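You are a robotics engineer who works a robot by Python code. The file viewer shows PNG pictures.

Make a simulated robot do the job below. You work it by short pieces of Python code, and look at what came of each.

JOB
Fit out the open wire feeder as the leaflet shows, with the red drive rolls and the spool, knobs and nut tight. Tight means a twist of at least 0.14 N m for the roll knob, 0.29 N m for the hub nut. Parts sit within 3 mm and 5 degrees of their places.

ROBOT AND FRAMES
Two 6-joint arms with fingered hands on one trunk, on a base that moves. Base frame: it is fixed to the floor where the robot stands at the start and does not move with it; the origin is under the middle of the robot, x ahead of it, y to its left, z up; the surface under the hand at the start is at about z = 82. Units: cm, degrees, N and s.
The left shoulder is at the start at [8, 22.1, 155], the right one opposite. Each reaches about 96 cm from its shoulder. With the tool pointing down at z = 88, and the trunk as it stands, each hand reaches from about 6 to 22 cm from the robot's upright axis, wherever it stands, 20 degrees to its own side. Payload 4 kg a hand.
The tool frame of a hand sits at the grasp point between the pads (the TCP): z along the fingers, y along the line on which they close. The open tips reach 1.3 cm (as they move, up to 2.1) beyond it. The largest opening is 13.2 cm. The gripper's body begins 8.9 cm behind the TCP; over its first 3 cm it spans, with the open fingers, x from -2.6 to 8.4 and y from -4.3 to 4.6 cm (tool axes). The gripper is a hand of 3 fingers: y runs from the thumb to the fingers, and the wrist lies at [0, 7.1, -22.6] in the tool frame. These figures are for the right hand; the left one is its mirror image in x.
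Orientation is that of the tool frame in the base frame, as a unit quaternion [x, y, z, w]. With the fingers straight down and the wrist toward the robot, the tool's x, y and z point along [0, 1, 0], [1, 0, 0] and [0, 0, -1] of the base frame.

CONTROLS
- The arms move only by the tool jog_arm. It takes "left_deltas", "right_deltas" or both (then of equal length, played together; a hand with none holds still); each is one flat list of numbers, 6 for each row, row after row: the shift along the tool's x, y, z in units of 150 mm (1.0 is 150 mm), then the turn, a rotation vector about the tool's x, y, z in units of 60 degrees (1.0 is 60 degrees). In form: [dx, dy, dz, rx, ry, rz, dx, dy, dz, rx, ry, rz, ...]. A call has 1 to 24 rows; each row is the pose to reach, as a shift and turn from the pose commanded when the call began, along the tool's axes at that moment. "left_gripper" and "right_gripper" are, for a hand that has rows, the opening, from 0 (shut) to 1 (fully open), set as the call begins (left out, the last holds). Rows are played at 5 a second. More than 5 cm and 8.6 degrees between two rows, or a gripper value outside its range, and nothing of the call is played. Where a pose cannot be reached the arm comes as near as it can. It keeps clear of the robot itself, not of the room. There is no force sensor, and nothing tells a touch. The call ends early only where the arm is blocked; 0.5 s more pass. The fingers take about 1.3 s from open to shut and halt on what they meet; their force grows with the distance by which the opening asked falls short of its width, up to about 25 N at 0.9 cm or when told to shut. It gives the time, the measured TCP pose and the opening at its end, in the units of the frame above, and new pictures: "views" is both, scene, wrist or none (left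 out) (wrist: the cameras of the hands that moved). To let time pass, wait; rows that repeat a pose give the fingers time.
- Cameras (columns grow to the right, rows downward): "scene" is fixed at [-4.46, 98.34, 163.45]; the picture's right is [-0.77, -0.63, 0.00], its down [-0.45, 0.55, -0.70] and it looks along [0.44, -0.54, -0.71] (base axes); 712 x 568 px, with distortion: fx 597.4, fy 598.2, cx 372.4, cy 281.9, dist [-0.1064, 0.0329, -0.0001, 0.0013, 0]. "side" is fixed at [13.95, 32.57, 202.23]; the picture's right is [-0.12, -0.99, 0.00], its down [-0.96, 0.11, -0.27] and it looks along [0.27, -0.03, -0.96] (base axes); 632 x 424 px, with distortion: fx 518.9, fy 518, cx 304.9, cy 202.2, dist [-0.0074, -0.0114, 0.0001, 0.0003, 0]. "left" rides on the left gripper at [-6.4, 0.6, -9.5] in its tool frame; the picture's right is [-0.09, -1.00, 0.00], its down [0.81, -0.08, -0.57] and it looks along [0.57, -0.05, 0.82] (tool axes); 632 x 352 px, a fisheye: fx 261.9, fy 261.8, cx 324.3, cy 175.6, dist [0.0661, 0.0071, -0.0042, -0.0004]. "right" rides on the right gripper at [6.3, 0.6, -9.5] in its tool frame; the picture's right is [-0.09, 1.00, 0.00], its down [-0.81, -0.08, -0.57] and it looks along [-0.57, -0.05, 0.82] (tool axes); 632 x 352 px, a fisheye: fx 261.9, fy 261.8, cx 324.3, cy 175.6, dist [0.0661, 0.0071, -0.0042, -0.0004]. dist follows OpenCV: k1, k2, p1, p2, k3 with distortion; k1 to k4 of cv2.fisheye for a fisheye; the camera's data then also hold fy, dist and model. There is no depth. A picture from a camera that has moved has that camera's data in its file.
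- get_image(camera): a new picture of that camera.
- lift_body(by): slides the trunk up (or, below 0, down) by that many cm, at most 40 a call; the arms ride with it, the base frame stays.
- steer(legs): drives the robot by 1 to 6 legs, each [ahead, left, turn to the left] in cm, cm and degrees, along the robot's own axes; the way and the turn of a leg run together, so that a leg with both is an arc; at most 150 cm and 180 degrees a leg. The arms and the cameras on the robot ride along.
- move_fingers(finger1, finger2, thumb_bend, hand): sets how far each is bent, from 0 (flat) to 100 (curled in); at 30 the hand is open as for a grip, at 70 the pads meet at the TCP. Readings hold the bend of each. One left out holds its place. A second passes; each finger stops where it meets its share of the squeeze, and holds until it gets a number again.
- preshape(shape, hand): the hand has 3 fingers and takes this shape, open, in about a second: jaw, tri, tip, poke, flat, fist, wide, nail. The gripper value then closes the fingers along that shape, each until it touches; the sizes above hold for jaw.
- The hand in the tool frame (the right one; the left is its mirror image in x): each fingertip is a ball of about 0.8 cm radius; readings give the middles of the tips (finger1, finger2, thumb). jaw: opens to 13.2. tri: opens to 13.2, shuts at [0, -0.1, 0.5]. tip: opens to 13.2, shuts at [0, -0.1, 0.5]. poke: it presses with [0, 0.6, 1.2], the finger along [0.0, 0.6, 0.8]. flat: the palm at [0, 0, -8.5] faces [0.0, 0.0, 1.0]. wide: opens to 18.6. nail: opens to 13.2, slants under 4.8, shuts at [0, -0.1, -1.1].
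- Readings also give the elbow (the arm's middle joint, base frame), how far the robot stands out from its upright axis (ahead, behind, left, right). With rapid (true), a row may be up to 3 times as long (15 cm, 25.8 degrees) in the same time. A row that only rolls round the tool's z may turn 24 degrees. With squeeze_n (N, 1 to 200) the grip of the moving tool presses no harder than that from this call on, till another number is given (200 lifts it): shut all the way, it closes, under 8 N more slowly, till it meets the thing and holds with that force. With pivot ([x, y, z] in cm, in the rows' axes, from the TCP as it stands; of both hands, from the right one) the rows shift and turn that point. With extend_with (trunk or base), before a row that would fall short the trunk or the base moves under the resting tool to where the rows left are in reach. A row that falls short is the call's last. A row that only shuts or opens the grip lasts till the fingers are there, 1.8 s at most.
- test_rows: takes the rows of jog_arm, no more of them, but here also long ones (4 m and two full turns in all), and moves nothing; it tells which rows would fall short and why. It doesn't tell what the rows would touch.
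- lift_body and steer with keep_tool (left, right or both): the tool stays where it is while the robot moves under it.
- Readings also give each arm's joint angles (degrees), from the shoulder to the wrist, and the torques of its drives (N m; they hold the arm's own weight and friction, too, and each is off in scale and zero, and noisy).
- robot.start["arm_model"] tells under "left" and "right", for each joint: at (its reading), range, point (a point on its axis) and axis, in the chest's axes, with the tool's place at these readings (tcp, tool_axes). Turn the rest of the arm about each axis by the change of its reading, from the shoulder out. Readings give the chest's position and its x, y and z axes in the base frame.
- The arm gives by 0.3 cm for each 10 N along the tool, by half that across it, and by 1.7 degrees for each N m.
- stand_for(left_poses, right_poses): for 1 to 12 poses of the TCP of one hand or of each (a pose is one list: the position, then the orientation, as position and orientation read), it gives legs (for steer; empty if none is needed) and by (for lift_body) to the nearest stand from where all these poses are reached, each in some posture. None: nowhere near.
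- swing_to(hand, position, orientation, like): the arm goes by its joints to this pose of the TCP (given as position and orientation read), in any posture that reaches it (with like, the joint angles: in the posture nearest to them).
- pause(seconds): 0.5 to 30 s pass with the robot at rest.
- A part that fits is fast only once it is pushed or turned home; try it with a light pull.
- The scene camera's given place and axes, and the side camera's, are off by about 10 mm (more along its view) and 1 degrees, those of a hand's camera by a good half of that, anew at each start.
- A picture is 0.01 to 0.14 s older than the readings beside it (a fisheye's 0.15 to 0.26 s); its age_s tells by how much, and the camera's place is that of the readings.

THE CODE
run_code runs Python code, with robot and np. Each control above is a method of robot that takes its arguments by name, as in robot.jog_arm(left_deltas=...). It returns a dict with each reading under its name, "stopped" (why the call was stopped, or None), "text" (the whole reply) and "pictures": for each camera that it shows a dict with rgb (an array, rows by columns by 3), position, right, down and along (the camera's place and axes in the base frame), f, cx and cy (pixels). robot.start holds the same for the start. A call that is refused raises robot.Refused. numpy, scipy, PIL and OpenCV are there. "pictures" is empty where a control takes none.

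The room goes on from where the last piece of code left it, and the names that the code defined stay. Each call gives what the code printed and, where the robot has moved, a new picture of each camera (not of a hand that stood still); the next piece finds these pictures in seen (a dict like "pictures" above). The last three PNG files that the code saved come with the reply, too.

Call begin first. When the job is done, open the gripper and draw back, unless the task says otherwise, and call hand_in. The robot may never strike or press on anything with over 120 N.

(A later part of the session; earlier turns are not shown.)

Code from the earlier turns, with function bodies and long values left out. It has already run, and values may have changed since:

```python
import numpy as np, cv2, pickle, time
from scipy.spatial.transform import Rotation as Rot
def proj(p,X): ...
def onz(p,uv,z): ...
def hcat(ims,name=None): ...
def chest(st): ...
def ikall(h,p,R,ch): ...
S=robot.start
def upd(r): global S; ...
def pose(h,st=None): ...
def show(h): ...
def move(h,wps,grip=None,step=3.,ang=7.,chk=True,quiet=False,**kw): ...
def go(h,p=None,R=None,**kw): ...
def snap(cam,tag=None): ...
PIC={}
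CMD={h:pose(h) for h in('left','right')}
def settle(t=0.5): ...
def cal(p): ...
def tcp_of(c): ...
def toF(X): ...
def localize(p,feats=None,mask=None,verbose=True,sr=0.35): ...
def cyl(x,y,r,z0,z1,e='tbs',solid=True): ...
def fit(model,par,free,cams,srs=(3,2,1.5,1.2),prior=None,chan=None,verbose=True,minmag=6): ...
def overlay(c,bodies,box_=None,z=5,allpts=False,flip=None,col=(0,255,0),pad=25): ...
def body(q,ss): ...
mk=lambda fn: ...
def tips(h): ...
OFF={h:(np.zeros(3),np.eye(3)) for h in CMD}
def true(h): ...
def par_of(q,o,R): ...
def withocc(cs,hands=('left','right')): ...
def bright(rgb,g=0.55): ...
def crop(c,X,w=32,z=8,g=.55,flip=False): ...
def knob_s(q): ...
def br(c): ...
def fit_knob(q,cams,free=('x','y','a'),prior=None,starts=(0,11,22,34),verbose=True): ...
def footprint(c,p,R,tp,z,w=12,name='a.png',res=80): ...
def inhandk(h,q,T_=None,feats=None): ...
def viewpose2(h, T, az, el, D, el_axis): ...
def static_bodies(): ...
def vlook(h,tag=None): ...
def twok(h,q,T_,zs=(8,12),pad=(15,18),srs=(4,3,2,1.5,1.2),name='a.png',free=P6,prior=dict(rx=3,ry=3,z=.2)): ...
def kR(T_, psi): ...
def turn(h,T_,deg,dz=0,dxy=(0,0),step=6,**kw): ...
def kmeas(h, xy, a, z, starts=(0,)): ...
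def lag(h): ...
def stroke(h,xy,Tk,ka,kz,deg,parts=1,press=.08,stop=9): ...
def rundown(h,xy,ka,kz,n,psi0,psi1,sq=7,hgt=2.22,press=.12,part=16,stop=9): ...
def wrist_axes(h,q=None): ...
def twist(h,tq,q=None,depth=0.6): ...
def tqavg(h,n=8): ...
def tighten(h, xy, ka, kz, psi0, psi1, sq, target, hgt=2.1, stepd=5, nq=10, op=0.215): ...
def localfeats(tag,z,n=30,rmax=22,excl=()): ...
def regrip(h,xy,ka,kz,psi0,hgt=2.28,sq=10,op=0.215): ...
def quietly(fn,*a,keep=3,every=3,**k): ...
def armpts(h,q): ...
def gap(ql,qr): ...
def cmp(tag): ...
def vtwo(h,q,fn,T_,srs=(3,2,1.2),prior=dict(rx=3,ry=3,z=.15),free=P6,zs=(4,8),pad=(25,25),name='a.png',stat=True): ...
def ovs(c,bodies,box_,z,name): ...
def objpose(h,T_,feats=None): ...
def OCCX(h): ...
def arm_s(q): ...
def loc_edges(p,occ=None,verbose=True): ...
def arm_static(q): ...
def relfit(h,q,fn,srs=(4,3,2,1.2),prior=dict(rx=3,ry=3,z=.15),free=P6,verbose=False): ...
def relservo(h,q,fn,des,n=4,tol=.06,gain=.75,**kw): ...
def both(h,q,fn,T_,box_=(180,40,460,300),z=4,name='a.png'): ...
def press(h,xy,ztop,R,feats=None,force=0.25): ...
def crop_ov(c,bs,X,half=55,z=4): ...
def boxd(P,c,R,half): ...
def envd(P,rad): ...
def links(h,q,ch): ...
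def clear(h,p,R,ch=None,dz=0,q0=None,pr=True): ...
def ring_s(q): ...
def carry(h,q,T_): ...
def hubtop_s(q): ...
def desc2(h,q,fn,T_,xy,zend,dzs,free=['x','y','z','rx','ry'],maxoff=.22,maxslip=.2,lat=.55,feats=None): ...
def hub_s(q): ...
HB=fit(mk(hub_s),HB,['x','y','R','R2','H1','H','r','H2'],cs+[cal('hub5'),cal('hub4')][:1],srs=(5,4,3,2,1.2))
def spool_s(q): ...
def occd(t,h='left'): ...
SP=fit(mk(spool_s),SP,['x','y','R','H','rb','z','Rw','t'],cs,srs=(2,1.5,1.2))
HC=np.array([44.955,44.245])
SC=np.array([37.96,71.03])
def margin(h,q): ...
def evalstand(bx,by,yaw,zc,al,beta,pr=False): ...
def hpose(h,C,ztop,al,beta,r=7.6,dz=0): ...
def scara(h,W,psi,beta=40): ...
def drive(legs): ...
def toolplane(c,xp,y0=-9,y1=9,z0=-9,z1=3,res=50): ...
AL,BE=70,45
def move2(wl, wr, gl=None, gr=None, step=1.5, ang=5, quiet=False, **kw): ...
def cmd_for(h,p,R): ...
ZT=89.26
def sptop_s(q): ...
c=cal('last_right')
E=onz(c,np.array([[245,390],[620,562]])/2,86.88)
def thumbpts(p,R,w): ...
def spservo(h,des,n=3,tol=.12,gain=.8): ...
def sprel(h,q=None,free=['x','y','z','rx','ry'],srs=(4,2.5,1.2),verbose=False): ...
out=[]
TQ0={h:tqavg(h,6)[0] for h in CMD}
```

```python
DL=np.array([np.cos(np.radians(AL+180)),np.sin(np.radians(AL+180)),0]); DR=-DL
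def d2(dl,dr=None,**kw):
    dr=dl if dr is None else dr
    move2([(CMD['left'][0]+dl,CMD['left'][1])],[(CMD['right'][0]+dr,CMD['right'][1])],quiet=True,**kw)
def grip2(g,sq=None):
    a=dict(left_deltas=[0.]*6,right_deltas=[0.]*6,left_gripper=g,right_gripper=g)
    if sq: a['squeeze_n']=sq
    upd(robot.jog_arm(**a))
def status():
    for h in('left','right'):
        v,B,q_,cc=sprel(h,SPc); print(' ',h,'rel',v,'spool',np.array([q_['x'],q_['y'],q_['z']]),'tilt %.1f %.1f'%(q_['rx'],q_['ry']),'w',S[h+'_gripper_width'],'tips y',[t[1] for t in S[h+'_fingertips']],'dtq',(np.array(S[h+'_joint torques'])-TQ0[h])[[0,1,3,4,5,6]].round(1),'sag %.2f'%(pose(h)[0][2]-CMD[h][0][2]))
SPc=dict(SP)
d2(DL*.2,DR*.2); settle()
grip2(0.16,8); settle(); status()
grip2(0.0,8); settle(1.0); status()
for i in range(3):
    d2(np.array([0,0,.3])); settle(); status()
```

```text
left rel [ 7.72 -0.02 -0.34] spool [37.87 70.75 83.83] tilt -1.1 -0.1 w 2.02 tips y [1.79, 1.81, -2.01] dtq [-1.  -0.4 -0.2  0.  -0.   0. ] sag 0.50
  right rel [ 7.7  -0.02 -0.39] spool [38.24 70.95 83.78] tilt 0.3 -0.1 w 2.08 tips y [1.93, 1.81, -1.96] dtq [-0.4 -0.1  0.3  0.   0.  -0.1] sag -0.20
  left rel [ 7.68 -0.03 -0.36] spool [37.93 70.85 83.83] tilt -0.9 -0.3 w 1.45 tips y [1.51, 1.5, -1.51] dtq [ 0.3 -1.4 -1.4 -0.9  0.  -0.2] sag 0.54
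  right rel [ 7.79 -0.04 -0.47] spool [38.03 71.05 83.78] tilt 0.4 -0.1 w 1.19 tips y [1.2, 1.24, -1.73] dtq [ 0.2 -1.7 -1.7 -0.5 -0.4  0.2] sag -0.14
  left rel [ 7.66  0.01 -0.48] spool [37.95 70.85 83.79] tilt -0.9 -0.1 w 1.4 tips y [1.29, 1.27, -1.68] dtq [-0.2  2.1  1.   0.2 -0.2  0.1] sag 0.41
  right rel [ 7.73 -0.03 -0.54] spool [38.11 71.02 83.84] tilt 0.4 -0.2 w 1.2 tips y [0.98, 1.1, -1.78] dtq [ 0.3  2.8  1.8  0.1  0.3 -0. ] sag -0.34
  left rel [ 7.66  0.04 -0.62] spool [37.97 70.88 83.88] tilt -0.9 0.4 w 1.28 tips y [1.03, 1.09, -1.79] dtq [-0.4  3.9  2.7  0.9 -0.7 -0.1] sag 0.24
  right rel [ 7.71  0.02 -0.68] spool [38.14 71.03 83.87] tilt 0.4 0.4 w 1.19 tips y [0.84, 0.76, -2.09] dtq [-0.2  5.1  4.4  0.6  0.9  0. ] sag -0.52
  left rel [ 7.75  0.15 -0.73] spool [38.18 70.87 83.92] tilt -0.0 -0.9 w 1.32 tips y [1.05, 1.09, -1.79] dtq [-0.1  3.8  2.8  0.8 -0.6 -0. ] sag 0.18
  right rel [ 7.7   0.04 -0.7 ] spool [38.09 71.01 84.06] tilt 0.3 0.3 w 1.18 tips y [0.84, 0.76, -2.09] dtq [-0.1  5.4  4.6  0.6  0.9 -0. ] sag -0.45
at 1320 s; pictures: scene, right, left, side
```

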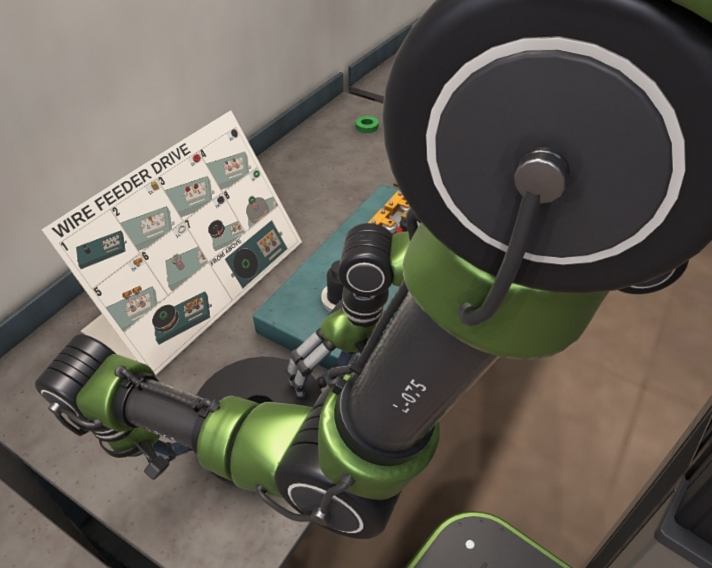

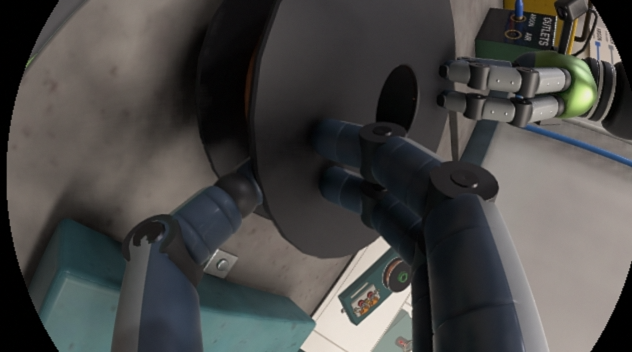

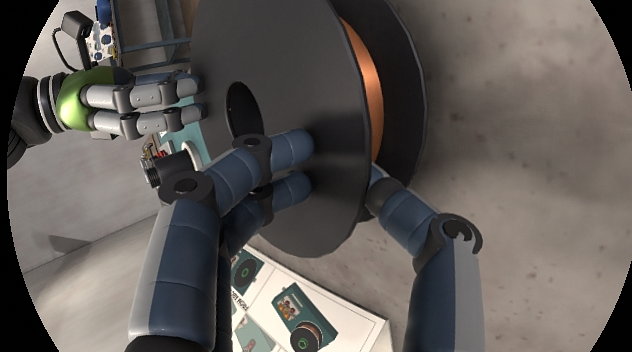

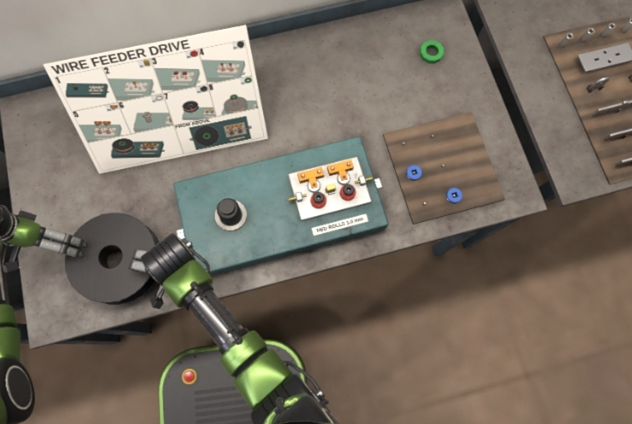

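```python
d2(np.array([0,0,1.5]),step=.4); SPc['z']=85.5; settle(); status()
upd(robot.pause(seconds=4)); status()
v,B,q_,cc=sprel('left',SPc); hcat([overlay(br(cc[0]),mk(spool_s)(q_),box_=(130,0,530,300),z=3,flip=False)],'a.png')
v,B,q_,cc=sprel('right',SPc); hcat([overlay(br(cc[0]),mk(spool_s)(q_),box_=(130,0,530,300),z=3,flip=False)],'b.png')
```

```text
left rel [ 7.67  0.1  -0.56] spool [37.99 71.02 85.92] tilt -0.0 -0.1 w 1.24 tips y [1.05, 1.06, -1.68] dtq [-1.   4.2  2.9  1.  -0.7  0. ] sag 0.55
  right rel [ 7.67  0.15 -0.79] spool [38.23 71.09 85.84] tilt 1.4 -0.5 w 1.16 tips y [0.84, 0.75, -2.09] dtq [-0.4  4.8  4.7  0.7  0.8  0. ] sag -0.35
  left rel [ 7.68  0.05 -0.88] spool [38.21 70.94 85.6 ] tilt -0.7 -2.3 w 1.25 tips y [1.05, 1.06, -1.68] dtq [-0.7  3.7  3.2  0.9 -0.7 -0. ] sag 0.55
  right rel [ 7.67  0.11 -0.78] spool [38.29 71.07 85.85] tilt 1.3 -0.6 w 1.1 tips y [0.84, 0.98, -2.09] dtq [-0.2  5.4  4.6  0.6  0.8 -0.1] sag -0.36
at 1326 s; pictures: scene, right, left, side, a.png, b.png
```

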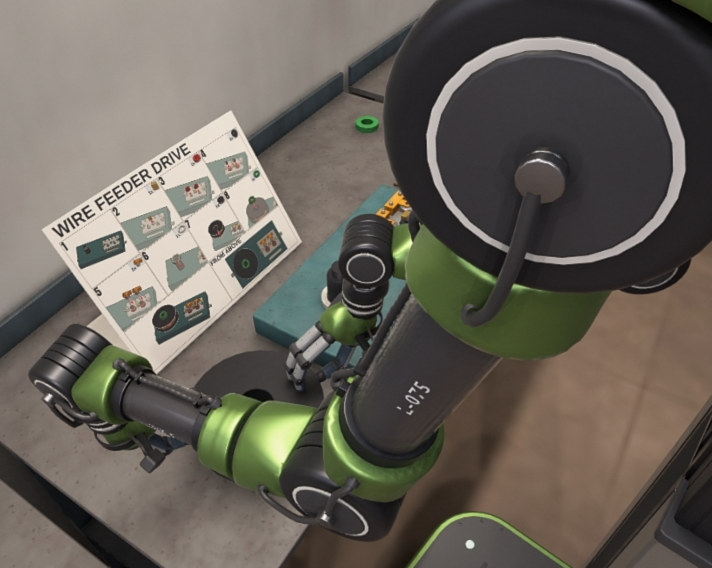

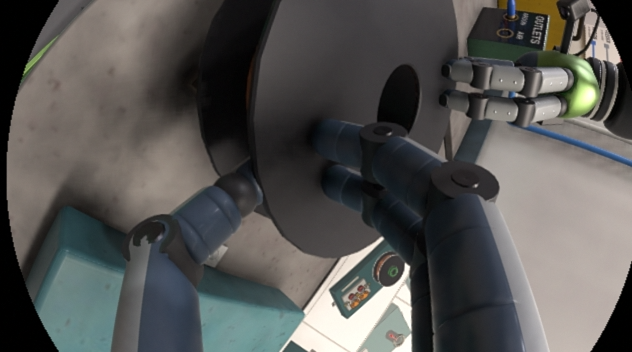

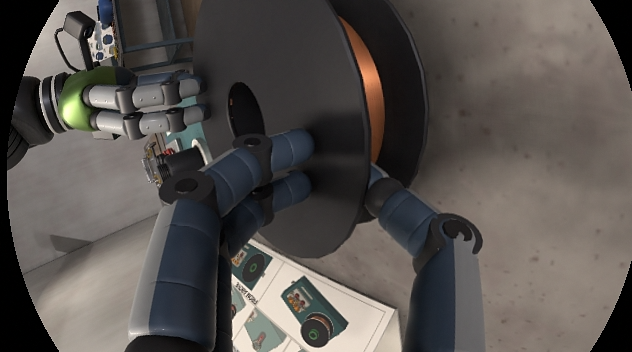

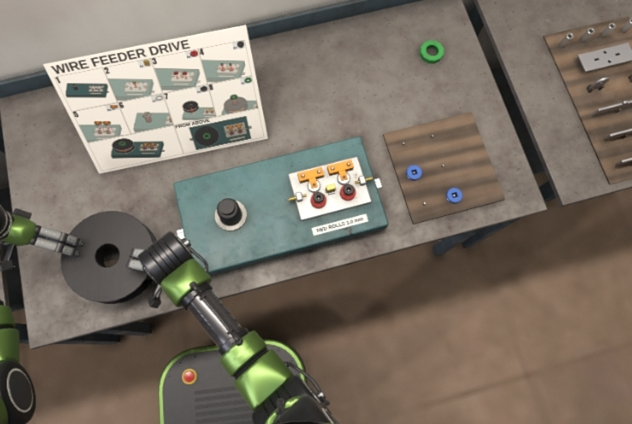

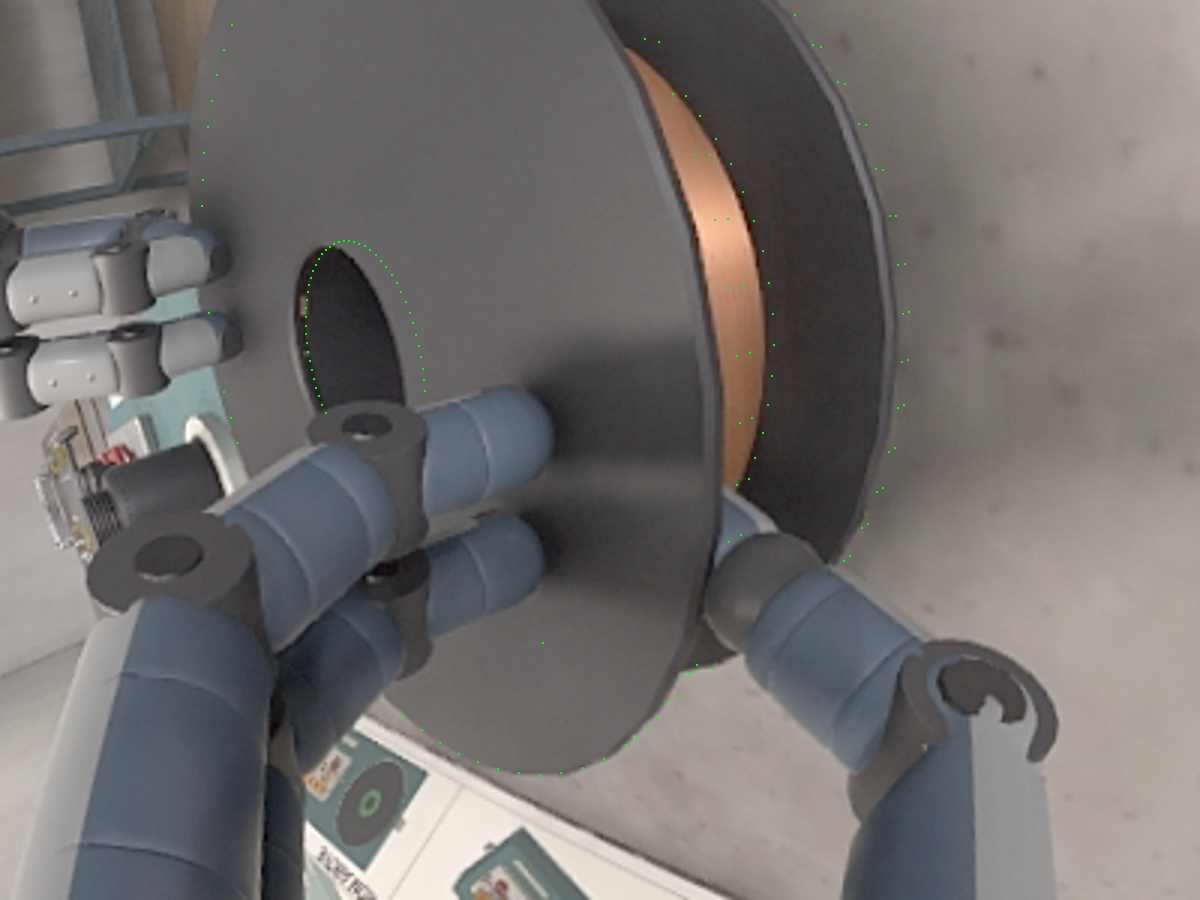

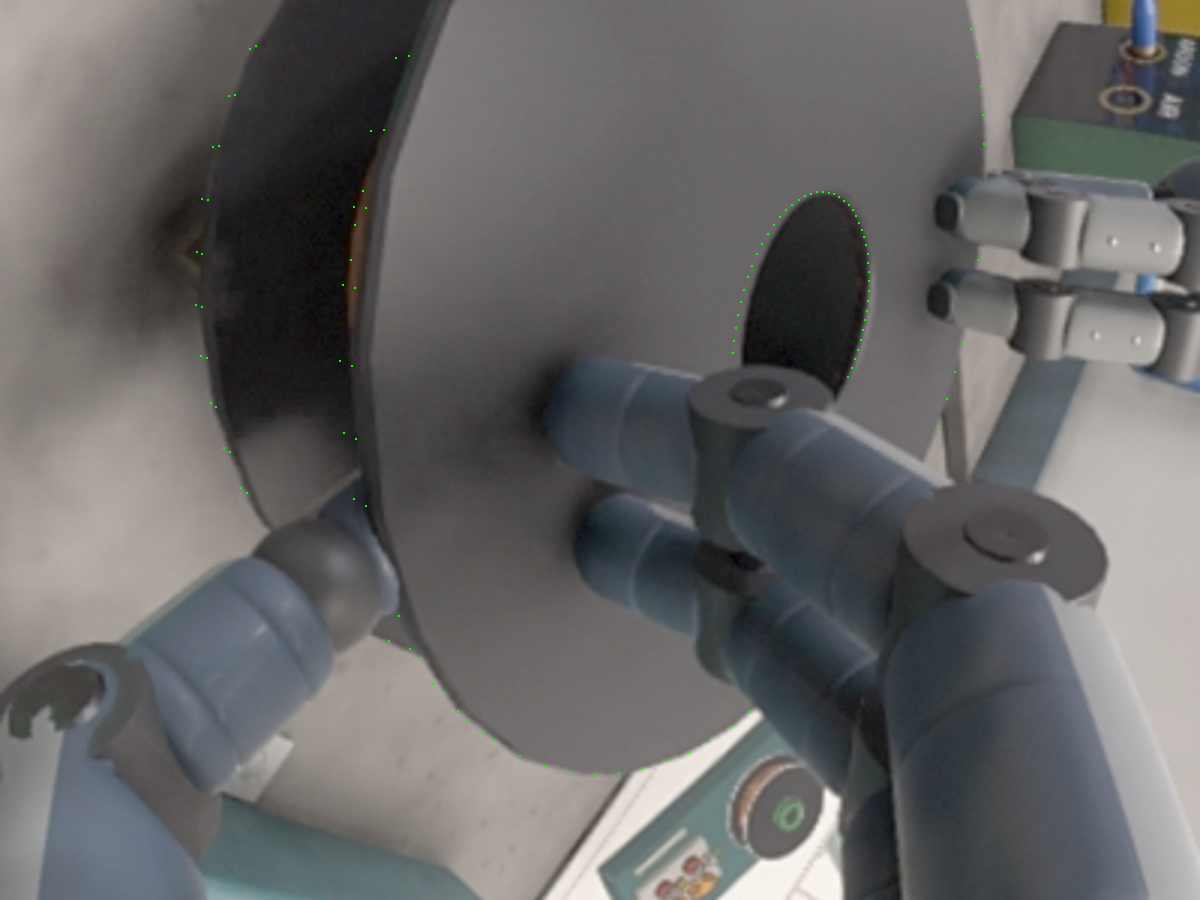

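```python
def bore_s(q):
    b=cyl(0,0,q['rb'],0,q['H'],'t',False); b['n']=60; return [b]
def spfull_s(q):
    ss=spool_s(q)
    for s in ss: s['n']=120
    ss[3]['n']=60; ss[1]=dict(ss[1],e='b'); return ss
TS={}
def sptrack(h,init=None,loc=False,verbose=False):
    p=snap(h,'last_'+h); p['cmd']=CMD[h]
    c=localize(p,verbose=verbose) if loc else cal('last_'+h); cc=withocc([c]); t=tcp_of(c)
    if init is not None:
        q=fit(mk(bore_s),init,['x','y','z'],cc,srs=(8,5,3,2),verbose=verbose,prior=dict(x=.1,y=.1,z=.5))
    else: q=par_of(SP,t[0]+t[1]@TS[h][0],t[1]@TS[h][1])
    q=fit(mk(spfull_s),q,['x','y','z','rx','ry'],cc,srs=(3,2.5,2,1.2),verbose=verbose,prior=dict(rx=2,ry=2))
    o,R,_=body(q,[]); TS[h]=(t[1].T@(o-t[0]),t[1].T@R); n=R[:,2]
    d=t[1][:,1]+t[1][:,2]; d=d-n*(d@n); d/=np.linalg.norm(d); B=np.c_[d,np.cross(n,d),n]
    return (o+n*q['H']-t[0])@B,q,cc
def status(init=None,loc=(),img=False):
    Q={}
    for h,nm in(('left','a.png'),('right','b.png')):
        v,q_,cc=sptrack(h,init,h in loc,verbose=False); Q[h]=q_
        print(' ',h,'rel',v,'spool',np.array([q_['x'],q_['y'],q_['z']]),'tilt %.1f %.1f'%(q_['rx'],q_['ry']),'w',S[h+'_gripper_width'],'thumb',S[h+'_fingertips'][2][1],'dtq',(np.array(S[h+'_joint torques'])-TQ0[h])[[0,1,3,4,5,6]].round(1),'sag %.2f'%(pose(h)[0][2]-CMD[h][0][2]))
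        if img: hcat([overlay(br(cc[0]),mk(spfull_s)(q_)+(mk(hub_s)(HB) if img==2 else []),box_=(100,0,560,352),z=3,flip=False)],nm)
    return Q
Q=status(dict(SP,x=38.05,y=71.05,z=85.9))
d2(np.array([0,0,5.]),step=.7); settle(); status()
d2(np.array([0,0,5.6]),step=.7); settle(); Q=status(img=True)
```

```text
left rel [ 8.55  0.4  -1.08] spool [37.94 70.01 85.52] tilt -0.6 0.4 w 1.25 thumb -1.68 dtq [-0.7  3.7  3.2  0.9 -0.7 -0. ] sag 0.55
  right rel [ 7.79  0.07 -0.57] spool [38.25 71.04 85.85] tilt 0.1 0.4 w 1.1 thumb -2.09 dtq [-0.2  5.4  4.6  0.6  0.8 -0.1] sag -0.36
  left rel [ 8.41  0.31 -0.9 ] spool [37.85 70.2  90.55] tilt -0.7 0.7 w 1.25 thumb -1.68 dtq [ 0.2  4.3  3.2  0.5 -0.2  0.1] sag 0.52
  right rel [ 7.76  0.07 -0.48] spool [38.02 70.93 90.82] tilt -0.9 0.7 w 1.14 thumb -2.09 dtq [-0.5  4.   4.7  0.5  0.4 -0.2] sag -0.22
  left rel [ 8.46  0.36 -0.92] spool [37.94 70.06 96.04] tilt -0.2 0.4 w 1.19 thumb -1.68 dtq [ 0.3  4.2  3.6  0.6 -0.6 -0.1] sag 0.52
  right rel [ 7.78  0.11 -0.5 ] spool [38.06 70.99 96.36] tilt 0.0 0.6 w 1.15 thumb -2.09 dtq [-0.1  4.4  3.7  0.1  0.4  0.1] sag -0.53
at 1332 s; pictures: scene, right, left, side, a.png, b.png
```

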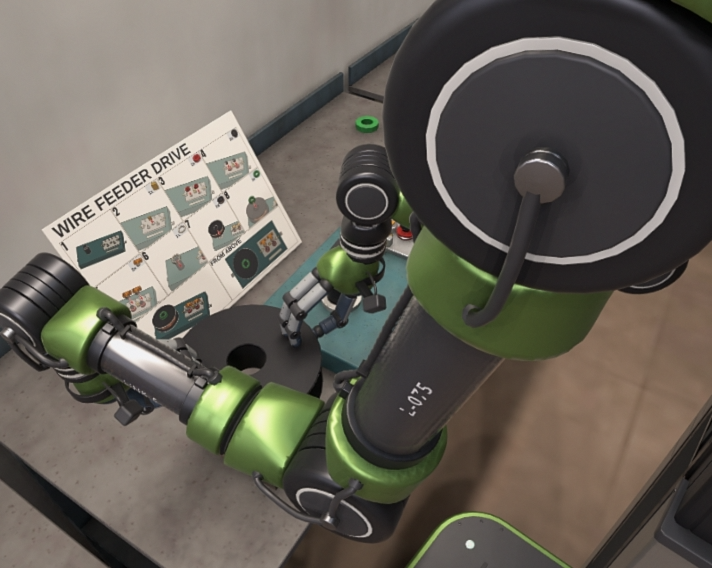

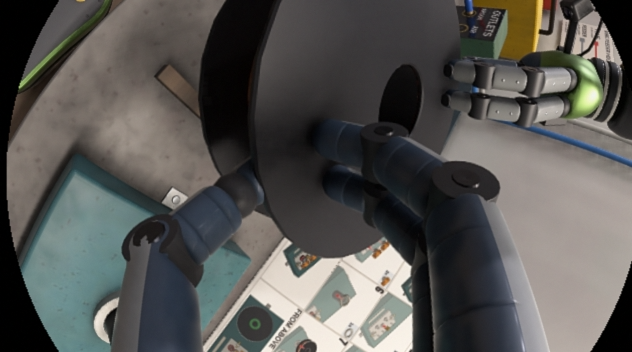

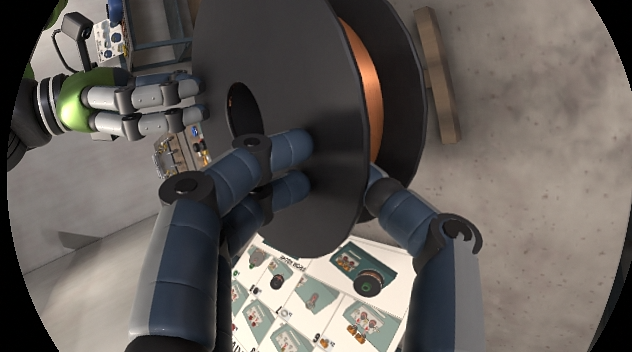

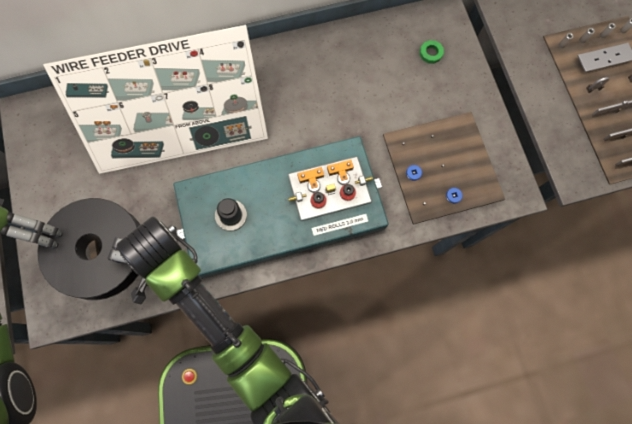

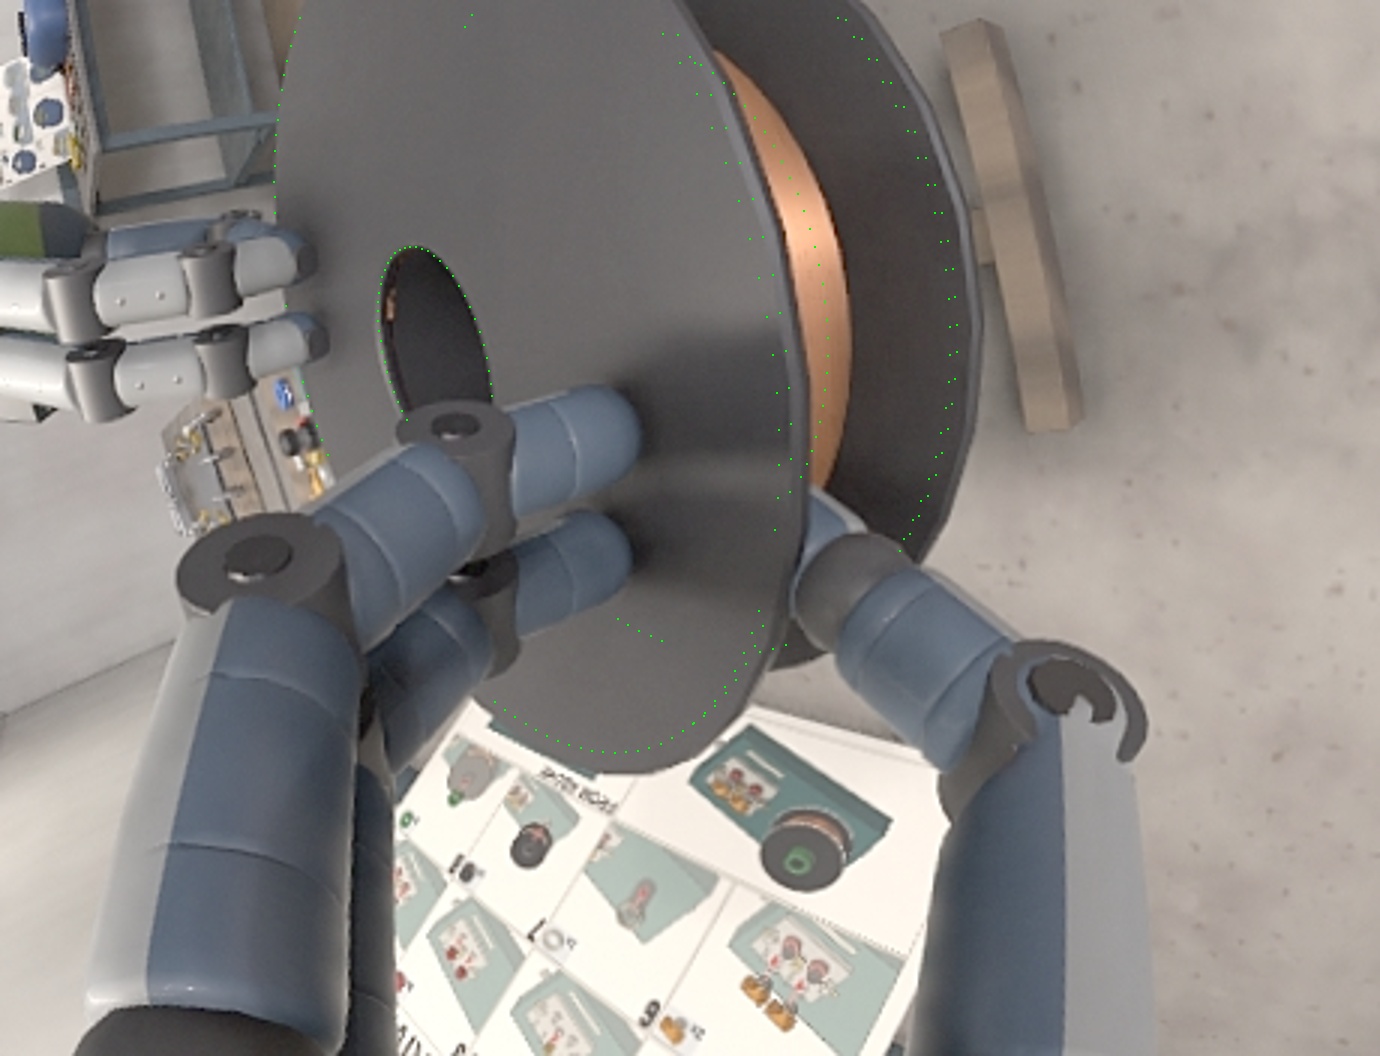

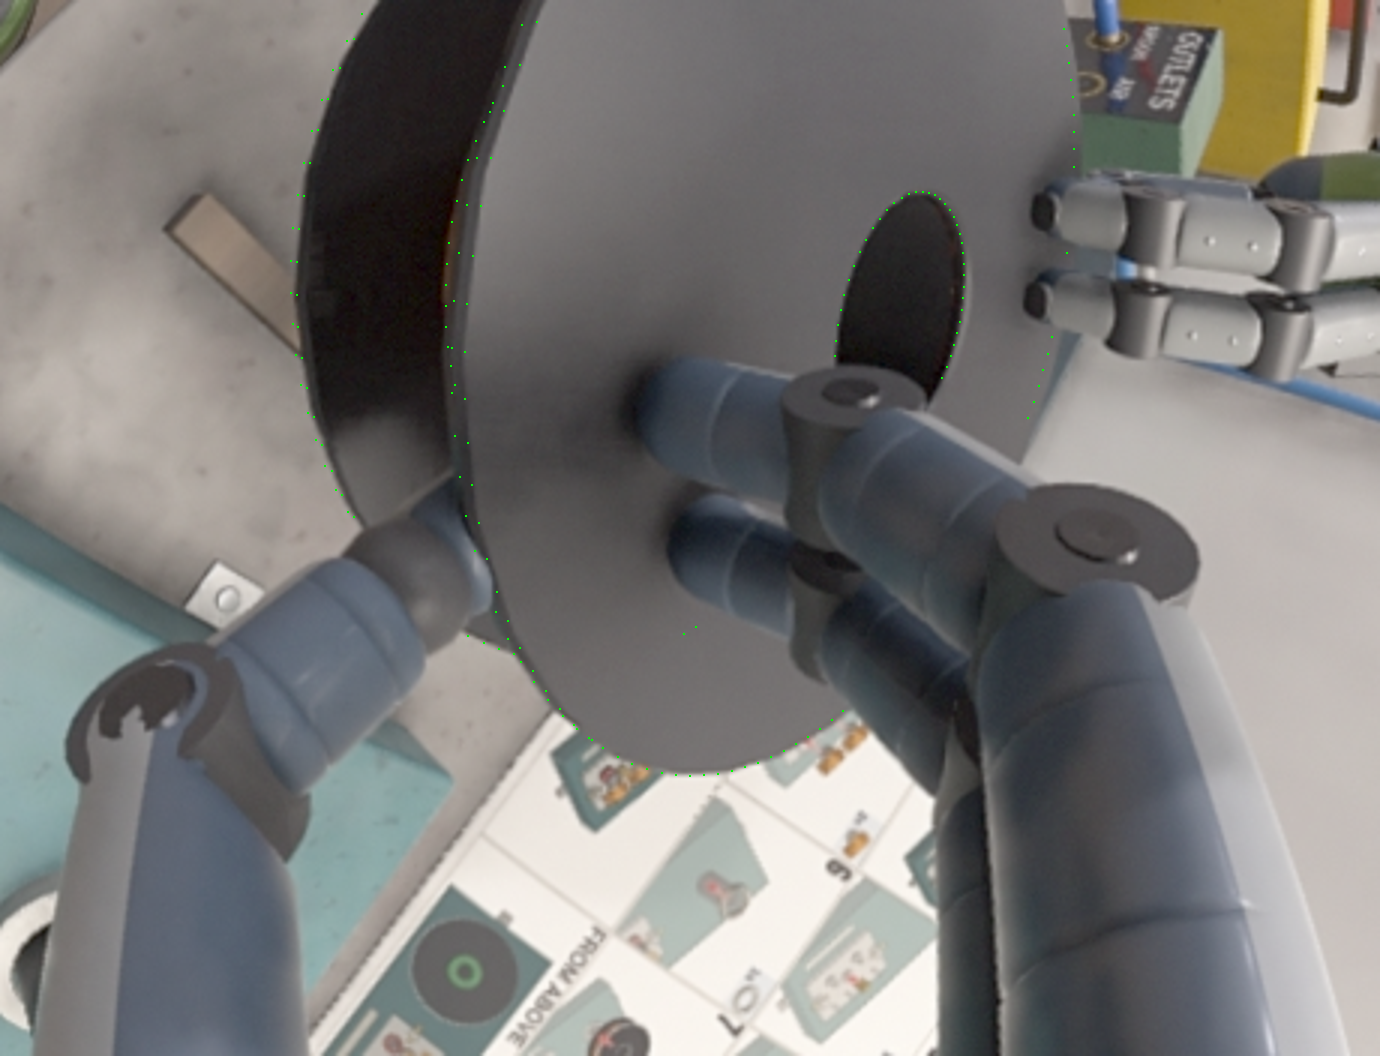

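```python
o,R,_=body(Q['right'],[]); t=true('left'); TS['left']=(t[1].T@(o-t[0]),t[1].T@R)
Q=status(); Q=status()
d2(np.array([0,0,.5])); 
D=np.r_[HC-[38.05,71.0],0]
for i in range(3):
    d2(D/3,step=.9); settle(); Q=status(img=(2 if i==2 else False))
```

```text
left rel [ 7.75  0.12 -0.62] spool [38.04 70.79 96.32] tilt -0.4 -0.4 w 1.19 thumb -1.68 dtq [ 0.3  4.2  3.6  0.6 -0.6 -0.1] sag 0.52
  right rel [ 7.78  0.11 -0.5 ] spool [38.06 70.99 96.36] tilt 0.0 0.6 w 1.15 thumb -2.09 dtq [-0.1  4.4  3.7  0.1  0.4  0.1] sag -0.53
  left rel [ 7.75  0.12 -0.63] spool [38.04 70.78 96.32] tilt -0.4 -0.4 w 1.19 thumb -1.68 dtq [ 0.3  4.2  3.6  0.6 -0.6 -0.1] sag 0.52
  right rel [ 7.78  0.11 -0.5 ] spool [38.06 70.99 96.36] tilt 0.0 0.6 w 1.15 thumb -2.09 dtq [-0.1  4.4  3.7  0.1  0.4  0.1] sag -0.53
  left rel [ 7.7   0.19 -0.59] spool [40.3  61.86 96.99] tilt -0.1 -0.3 w 1.2 thumb -1.68 dtq [-0.7  4.8  4.   1.1 -0.5 -0.1] sag 0.69
  right rel [ 7.79  0.14 -0.55] spool [40.37 61.89 96.97] tilt 0.2 0.5 w 1.19 thumb -2.09 dtq [0.2 3.8 4.4 0.7 0.7 0.2] sag -0.18
  left rel [ 7.76  0.11 -0.52] spool [42.51 53.04 96.91] tilt 0.2 -0.1 w 1.2 thumb -1.68 dtq [-1.2  6.6  4.2  1.3 -0.   0. ] sag 0.67
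  right rel [ 7.76  0.08 -0.48] spool [42.49 53.07 96.93] tilt -0.2 1.1 w 1.2 thumb -2.09 dtq [-1.1  3.7  3.9  1.2  0.3 -0. ] sag -0.39
  left rel [ 7.69  0.06 -0.46] spool [44.7  44.21 97.08] tilt 0.4 0.1 w 1.26 thumb -1.68 dtq [-1.5 10.6  3.8  1.3  0.2  0.1] sag 0.64
  right rel [ 7.8   0.05 -0.5 ] spool [44.87 44.24 97.08] tilt -0.1 0.8 w 1.18 thumb -2.09 dtq [-0.9  4.4  4.2  1.4 -0.   0. ] sag -0.27
at 1343 s; pictures: scene, right, left, side, a.png, b.png
```

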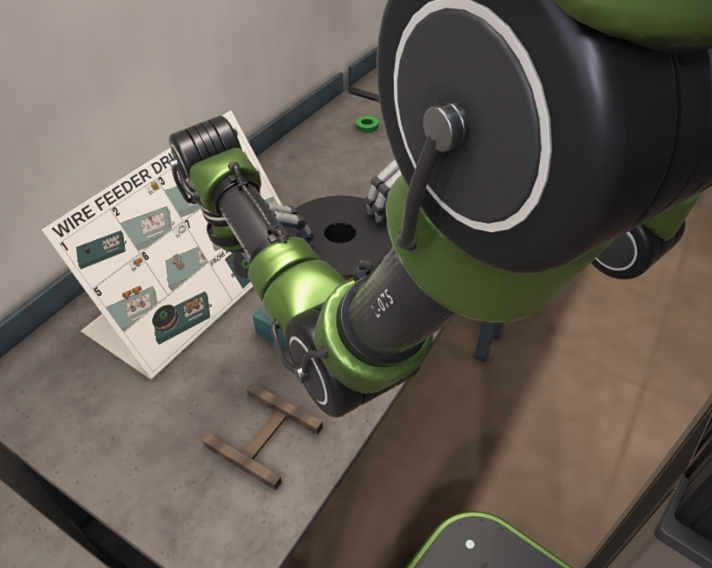

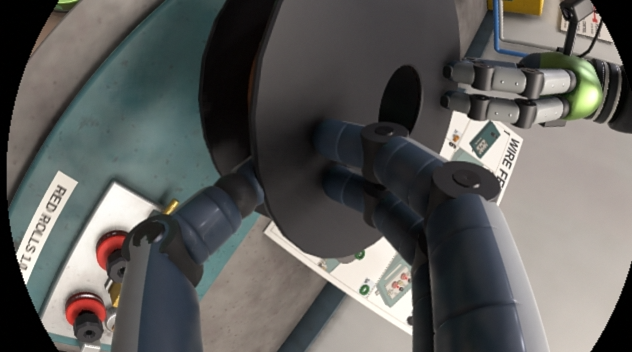

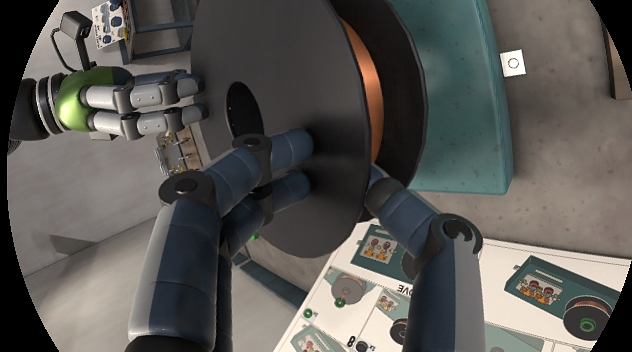

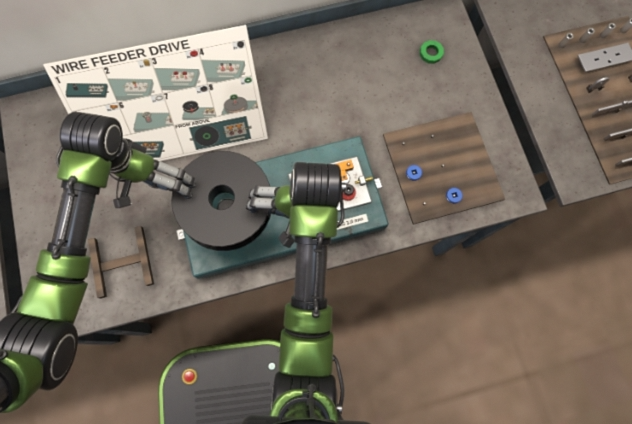

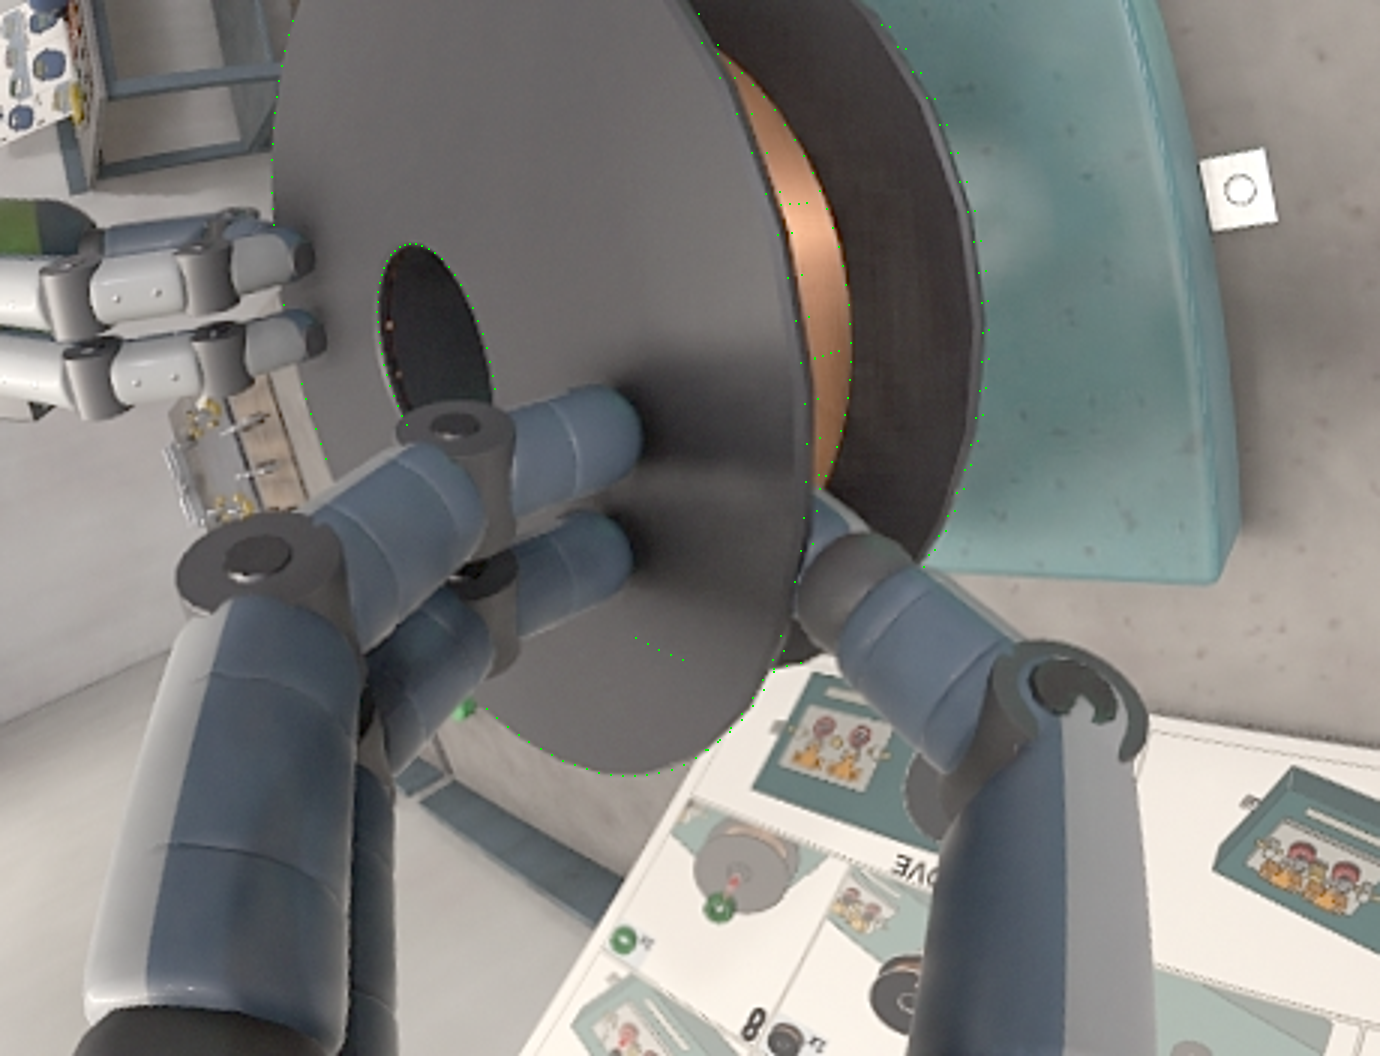

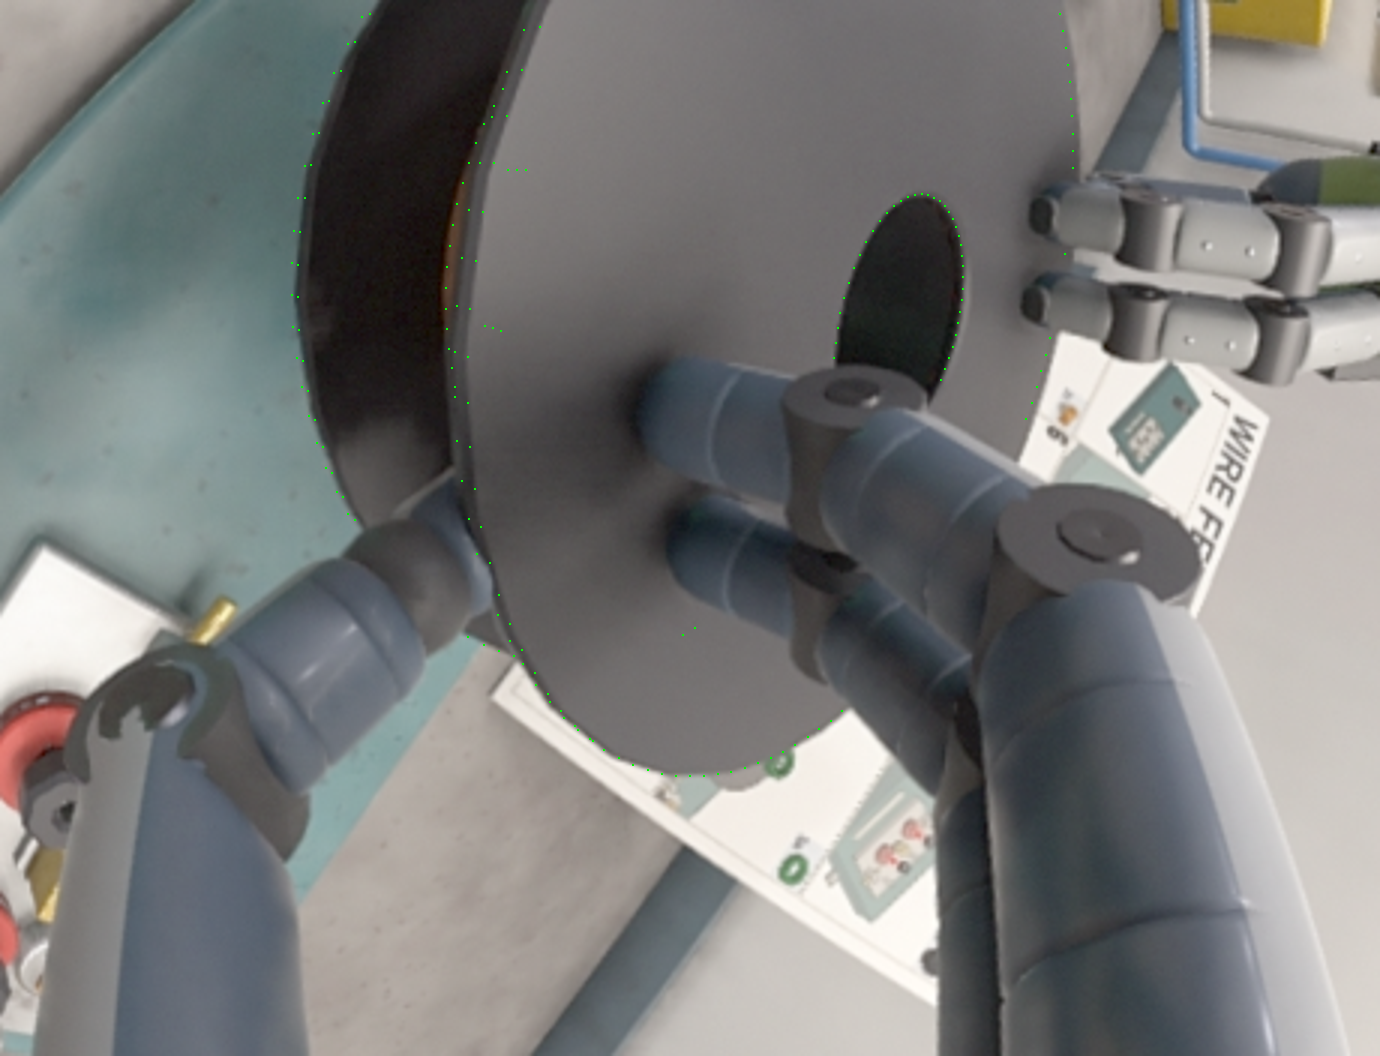

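```python
sd1=PIC['sd1']
def hubside_s(q):
    a=cyl(0,0,2.5,0,6.0,'b'); c=cyl(0,0,q['r'],6.55,8.04,'t'); b=cyl(0,0,2.5,0,6.0,'t'); 
    for s in(a,b,c): s['n']=48
    return [a,b,c]
hs=dict(HB); u=proj(sd1,[HB['x'],HB['y'],94.92])[0]; print(u)
X=onz(sd1,np.array([227.5,207.5]),94.92)[0]; hs.update(x=X[0],y=X[1])
hs=fit(mk(hubside_s),hs,['x','y'],[sd1],srs=(3,2,1.2)); dS=np.array([hs['x']-HC[0],hs['y']-HC[1]]); print('side offset',dS)
def sidefit(z,guess):
    c=snap('side','sd'); q=dict(SP,x=guess[0]+dS[0],y=guess[1]+dS[1],z=z,rx=0,ry=0)
    q=fit(mk(sptop_s),q,['x','y','R'],[c],srs=(3,2,1.2),verbose=False); q2=fit(mk(bore_s),q,['x','y'],[c],srs=(2,1.2),verbose=False)
    print('  side: rim',np.array([q['x'],q['y']])-dS-HC,'R %.2f'%q['R'],'bore',np.array([q2['x'],q2['y']])-dS-HC); return c,q
c,q_=sidefit(97.08,(44.8,44.25))
hcat([overlay(br(sd1),mk(hubside_s)(hs),box_=(200,180,260,240),z=10,flip=False),overlay(br(c),mk(sptop_s)(q_),box_=(160,138,280,258),z=5,flip=False)],'c.png')
Q=status(loc=('right',))
```

```text
[234.05 204.29]
fit n 70 med 0.42 x=44.338(0.036) y=45.957(0.042)
side offset [-0.62  1.71]
  side: rim [ 0.23 -0.1 ] R 9.94 bore [ 0.2 -0.1]
  left rel [ 7.69  0.06 -0.46] spool [44.7  44.22 97.08] tilt 0.4 0.2 w 1.26 thumb -1.68 dtq [-1.5 10.6  3.8  1.3  0.2  0.1] sag 0.64
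  right rel [ 7.8   0.05 -0.51] spool [44.81 44.26 97.04] tilt -0.1 0.8 w 1.18 thumb -2.09 dtq [-0.9  4.4  4.2  1.4 -0.   0. ] sag -0.27
at 1343 s; pictures: c.png
```

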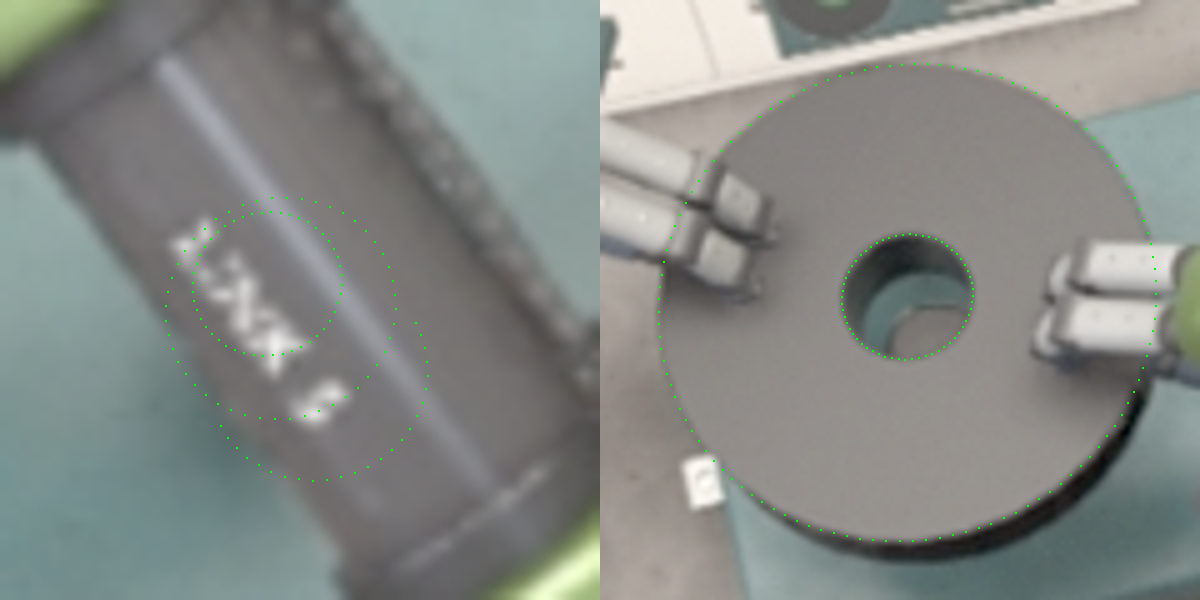

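```python
sd1=PIC['cur_s']; hs=dict(HB); X=onz(sd1,np.array([228,207]),94.92)[0]; hs.update(x=X[0],y=X[1])
hs=fit(mk(hubside_s),hs,['x','y'],[sd1],srs=(3,2,1.2)); dS=np.array([hs['x']-HC[0],hs['y']-HC[1]]); print('side offset',dS)
c,q_=sidefit(97.06,(44.8,44.25))
hcat([overlay(br(sd1),mk(hubside_s)(hs),box_=(200,180,260,240),z=10,flip=False),overlay(br(c),mk(sptop_s)(q_)+mk(hubtop_s)(hs),box_=(190,168,250,228),z=10,flip=False)],'c.png')
```

```text
fit n 103 med 0.24 x=44.780(0.022) y=45.966(0.022)
side offset [-0.17  1.72]
  side: rim [-0.2  -0.11] R 9.94 bore [-0.23 -0.11]
at 1343 s; pictures: c.png
```

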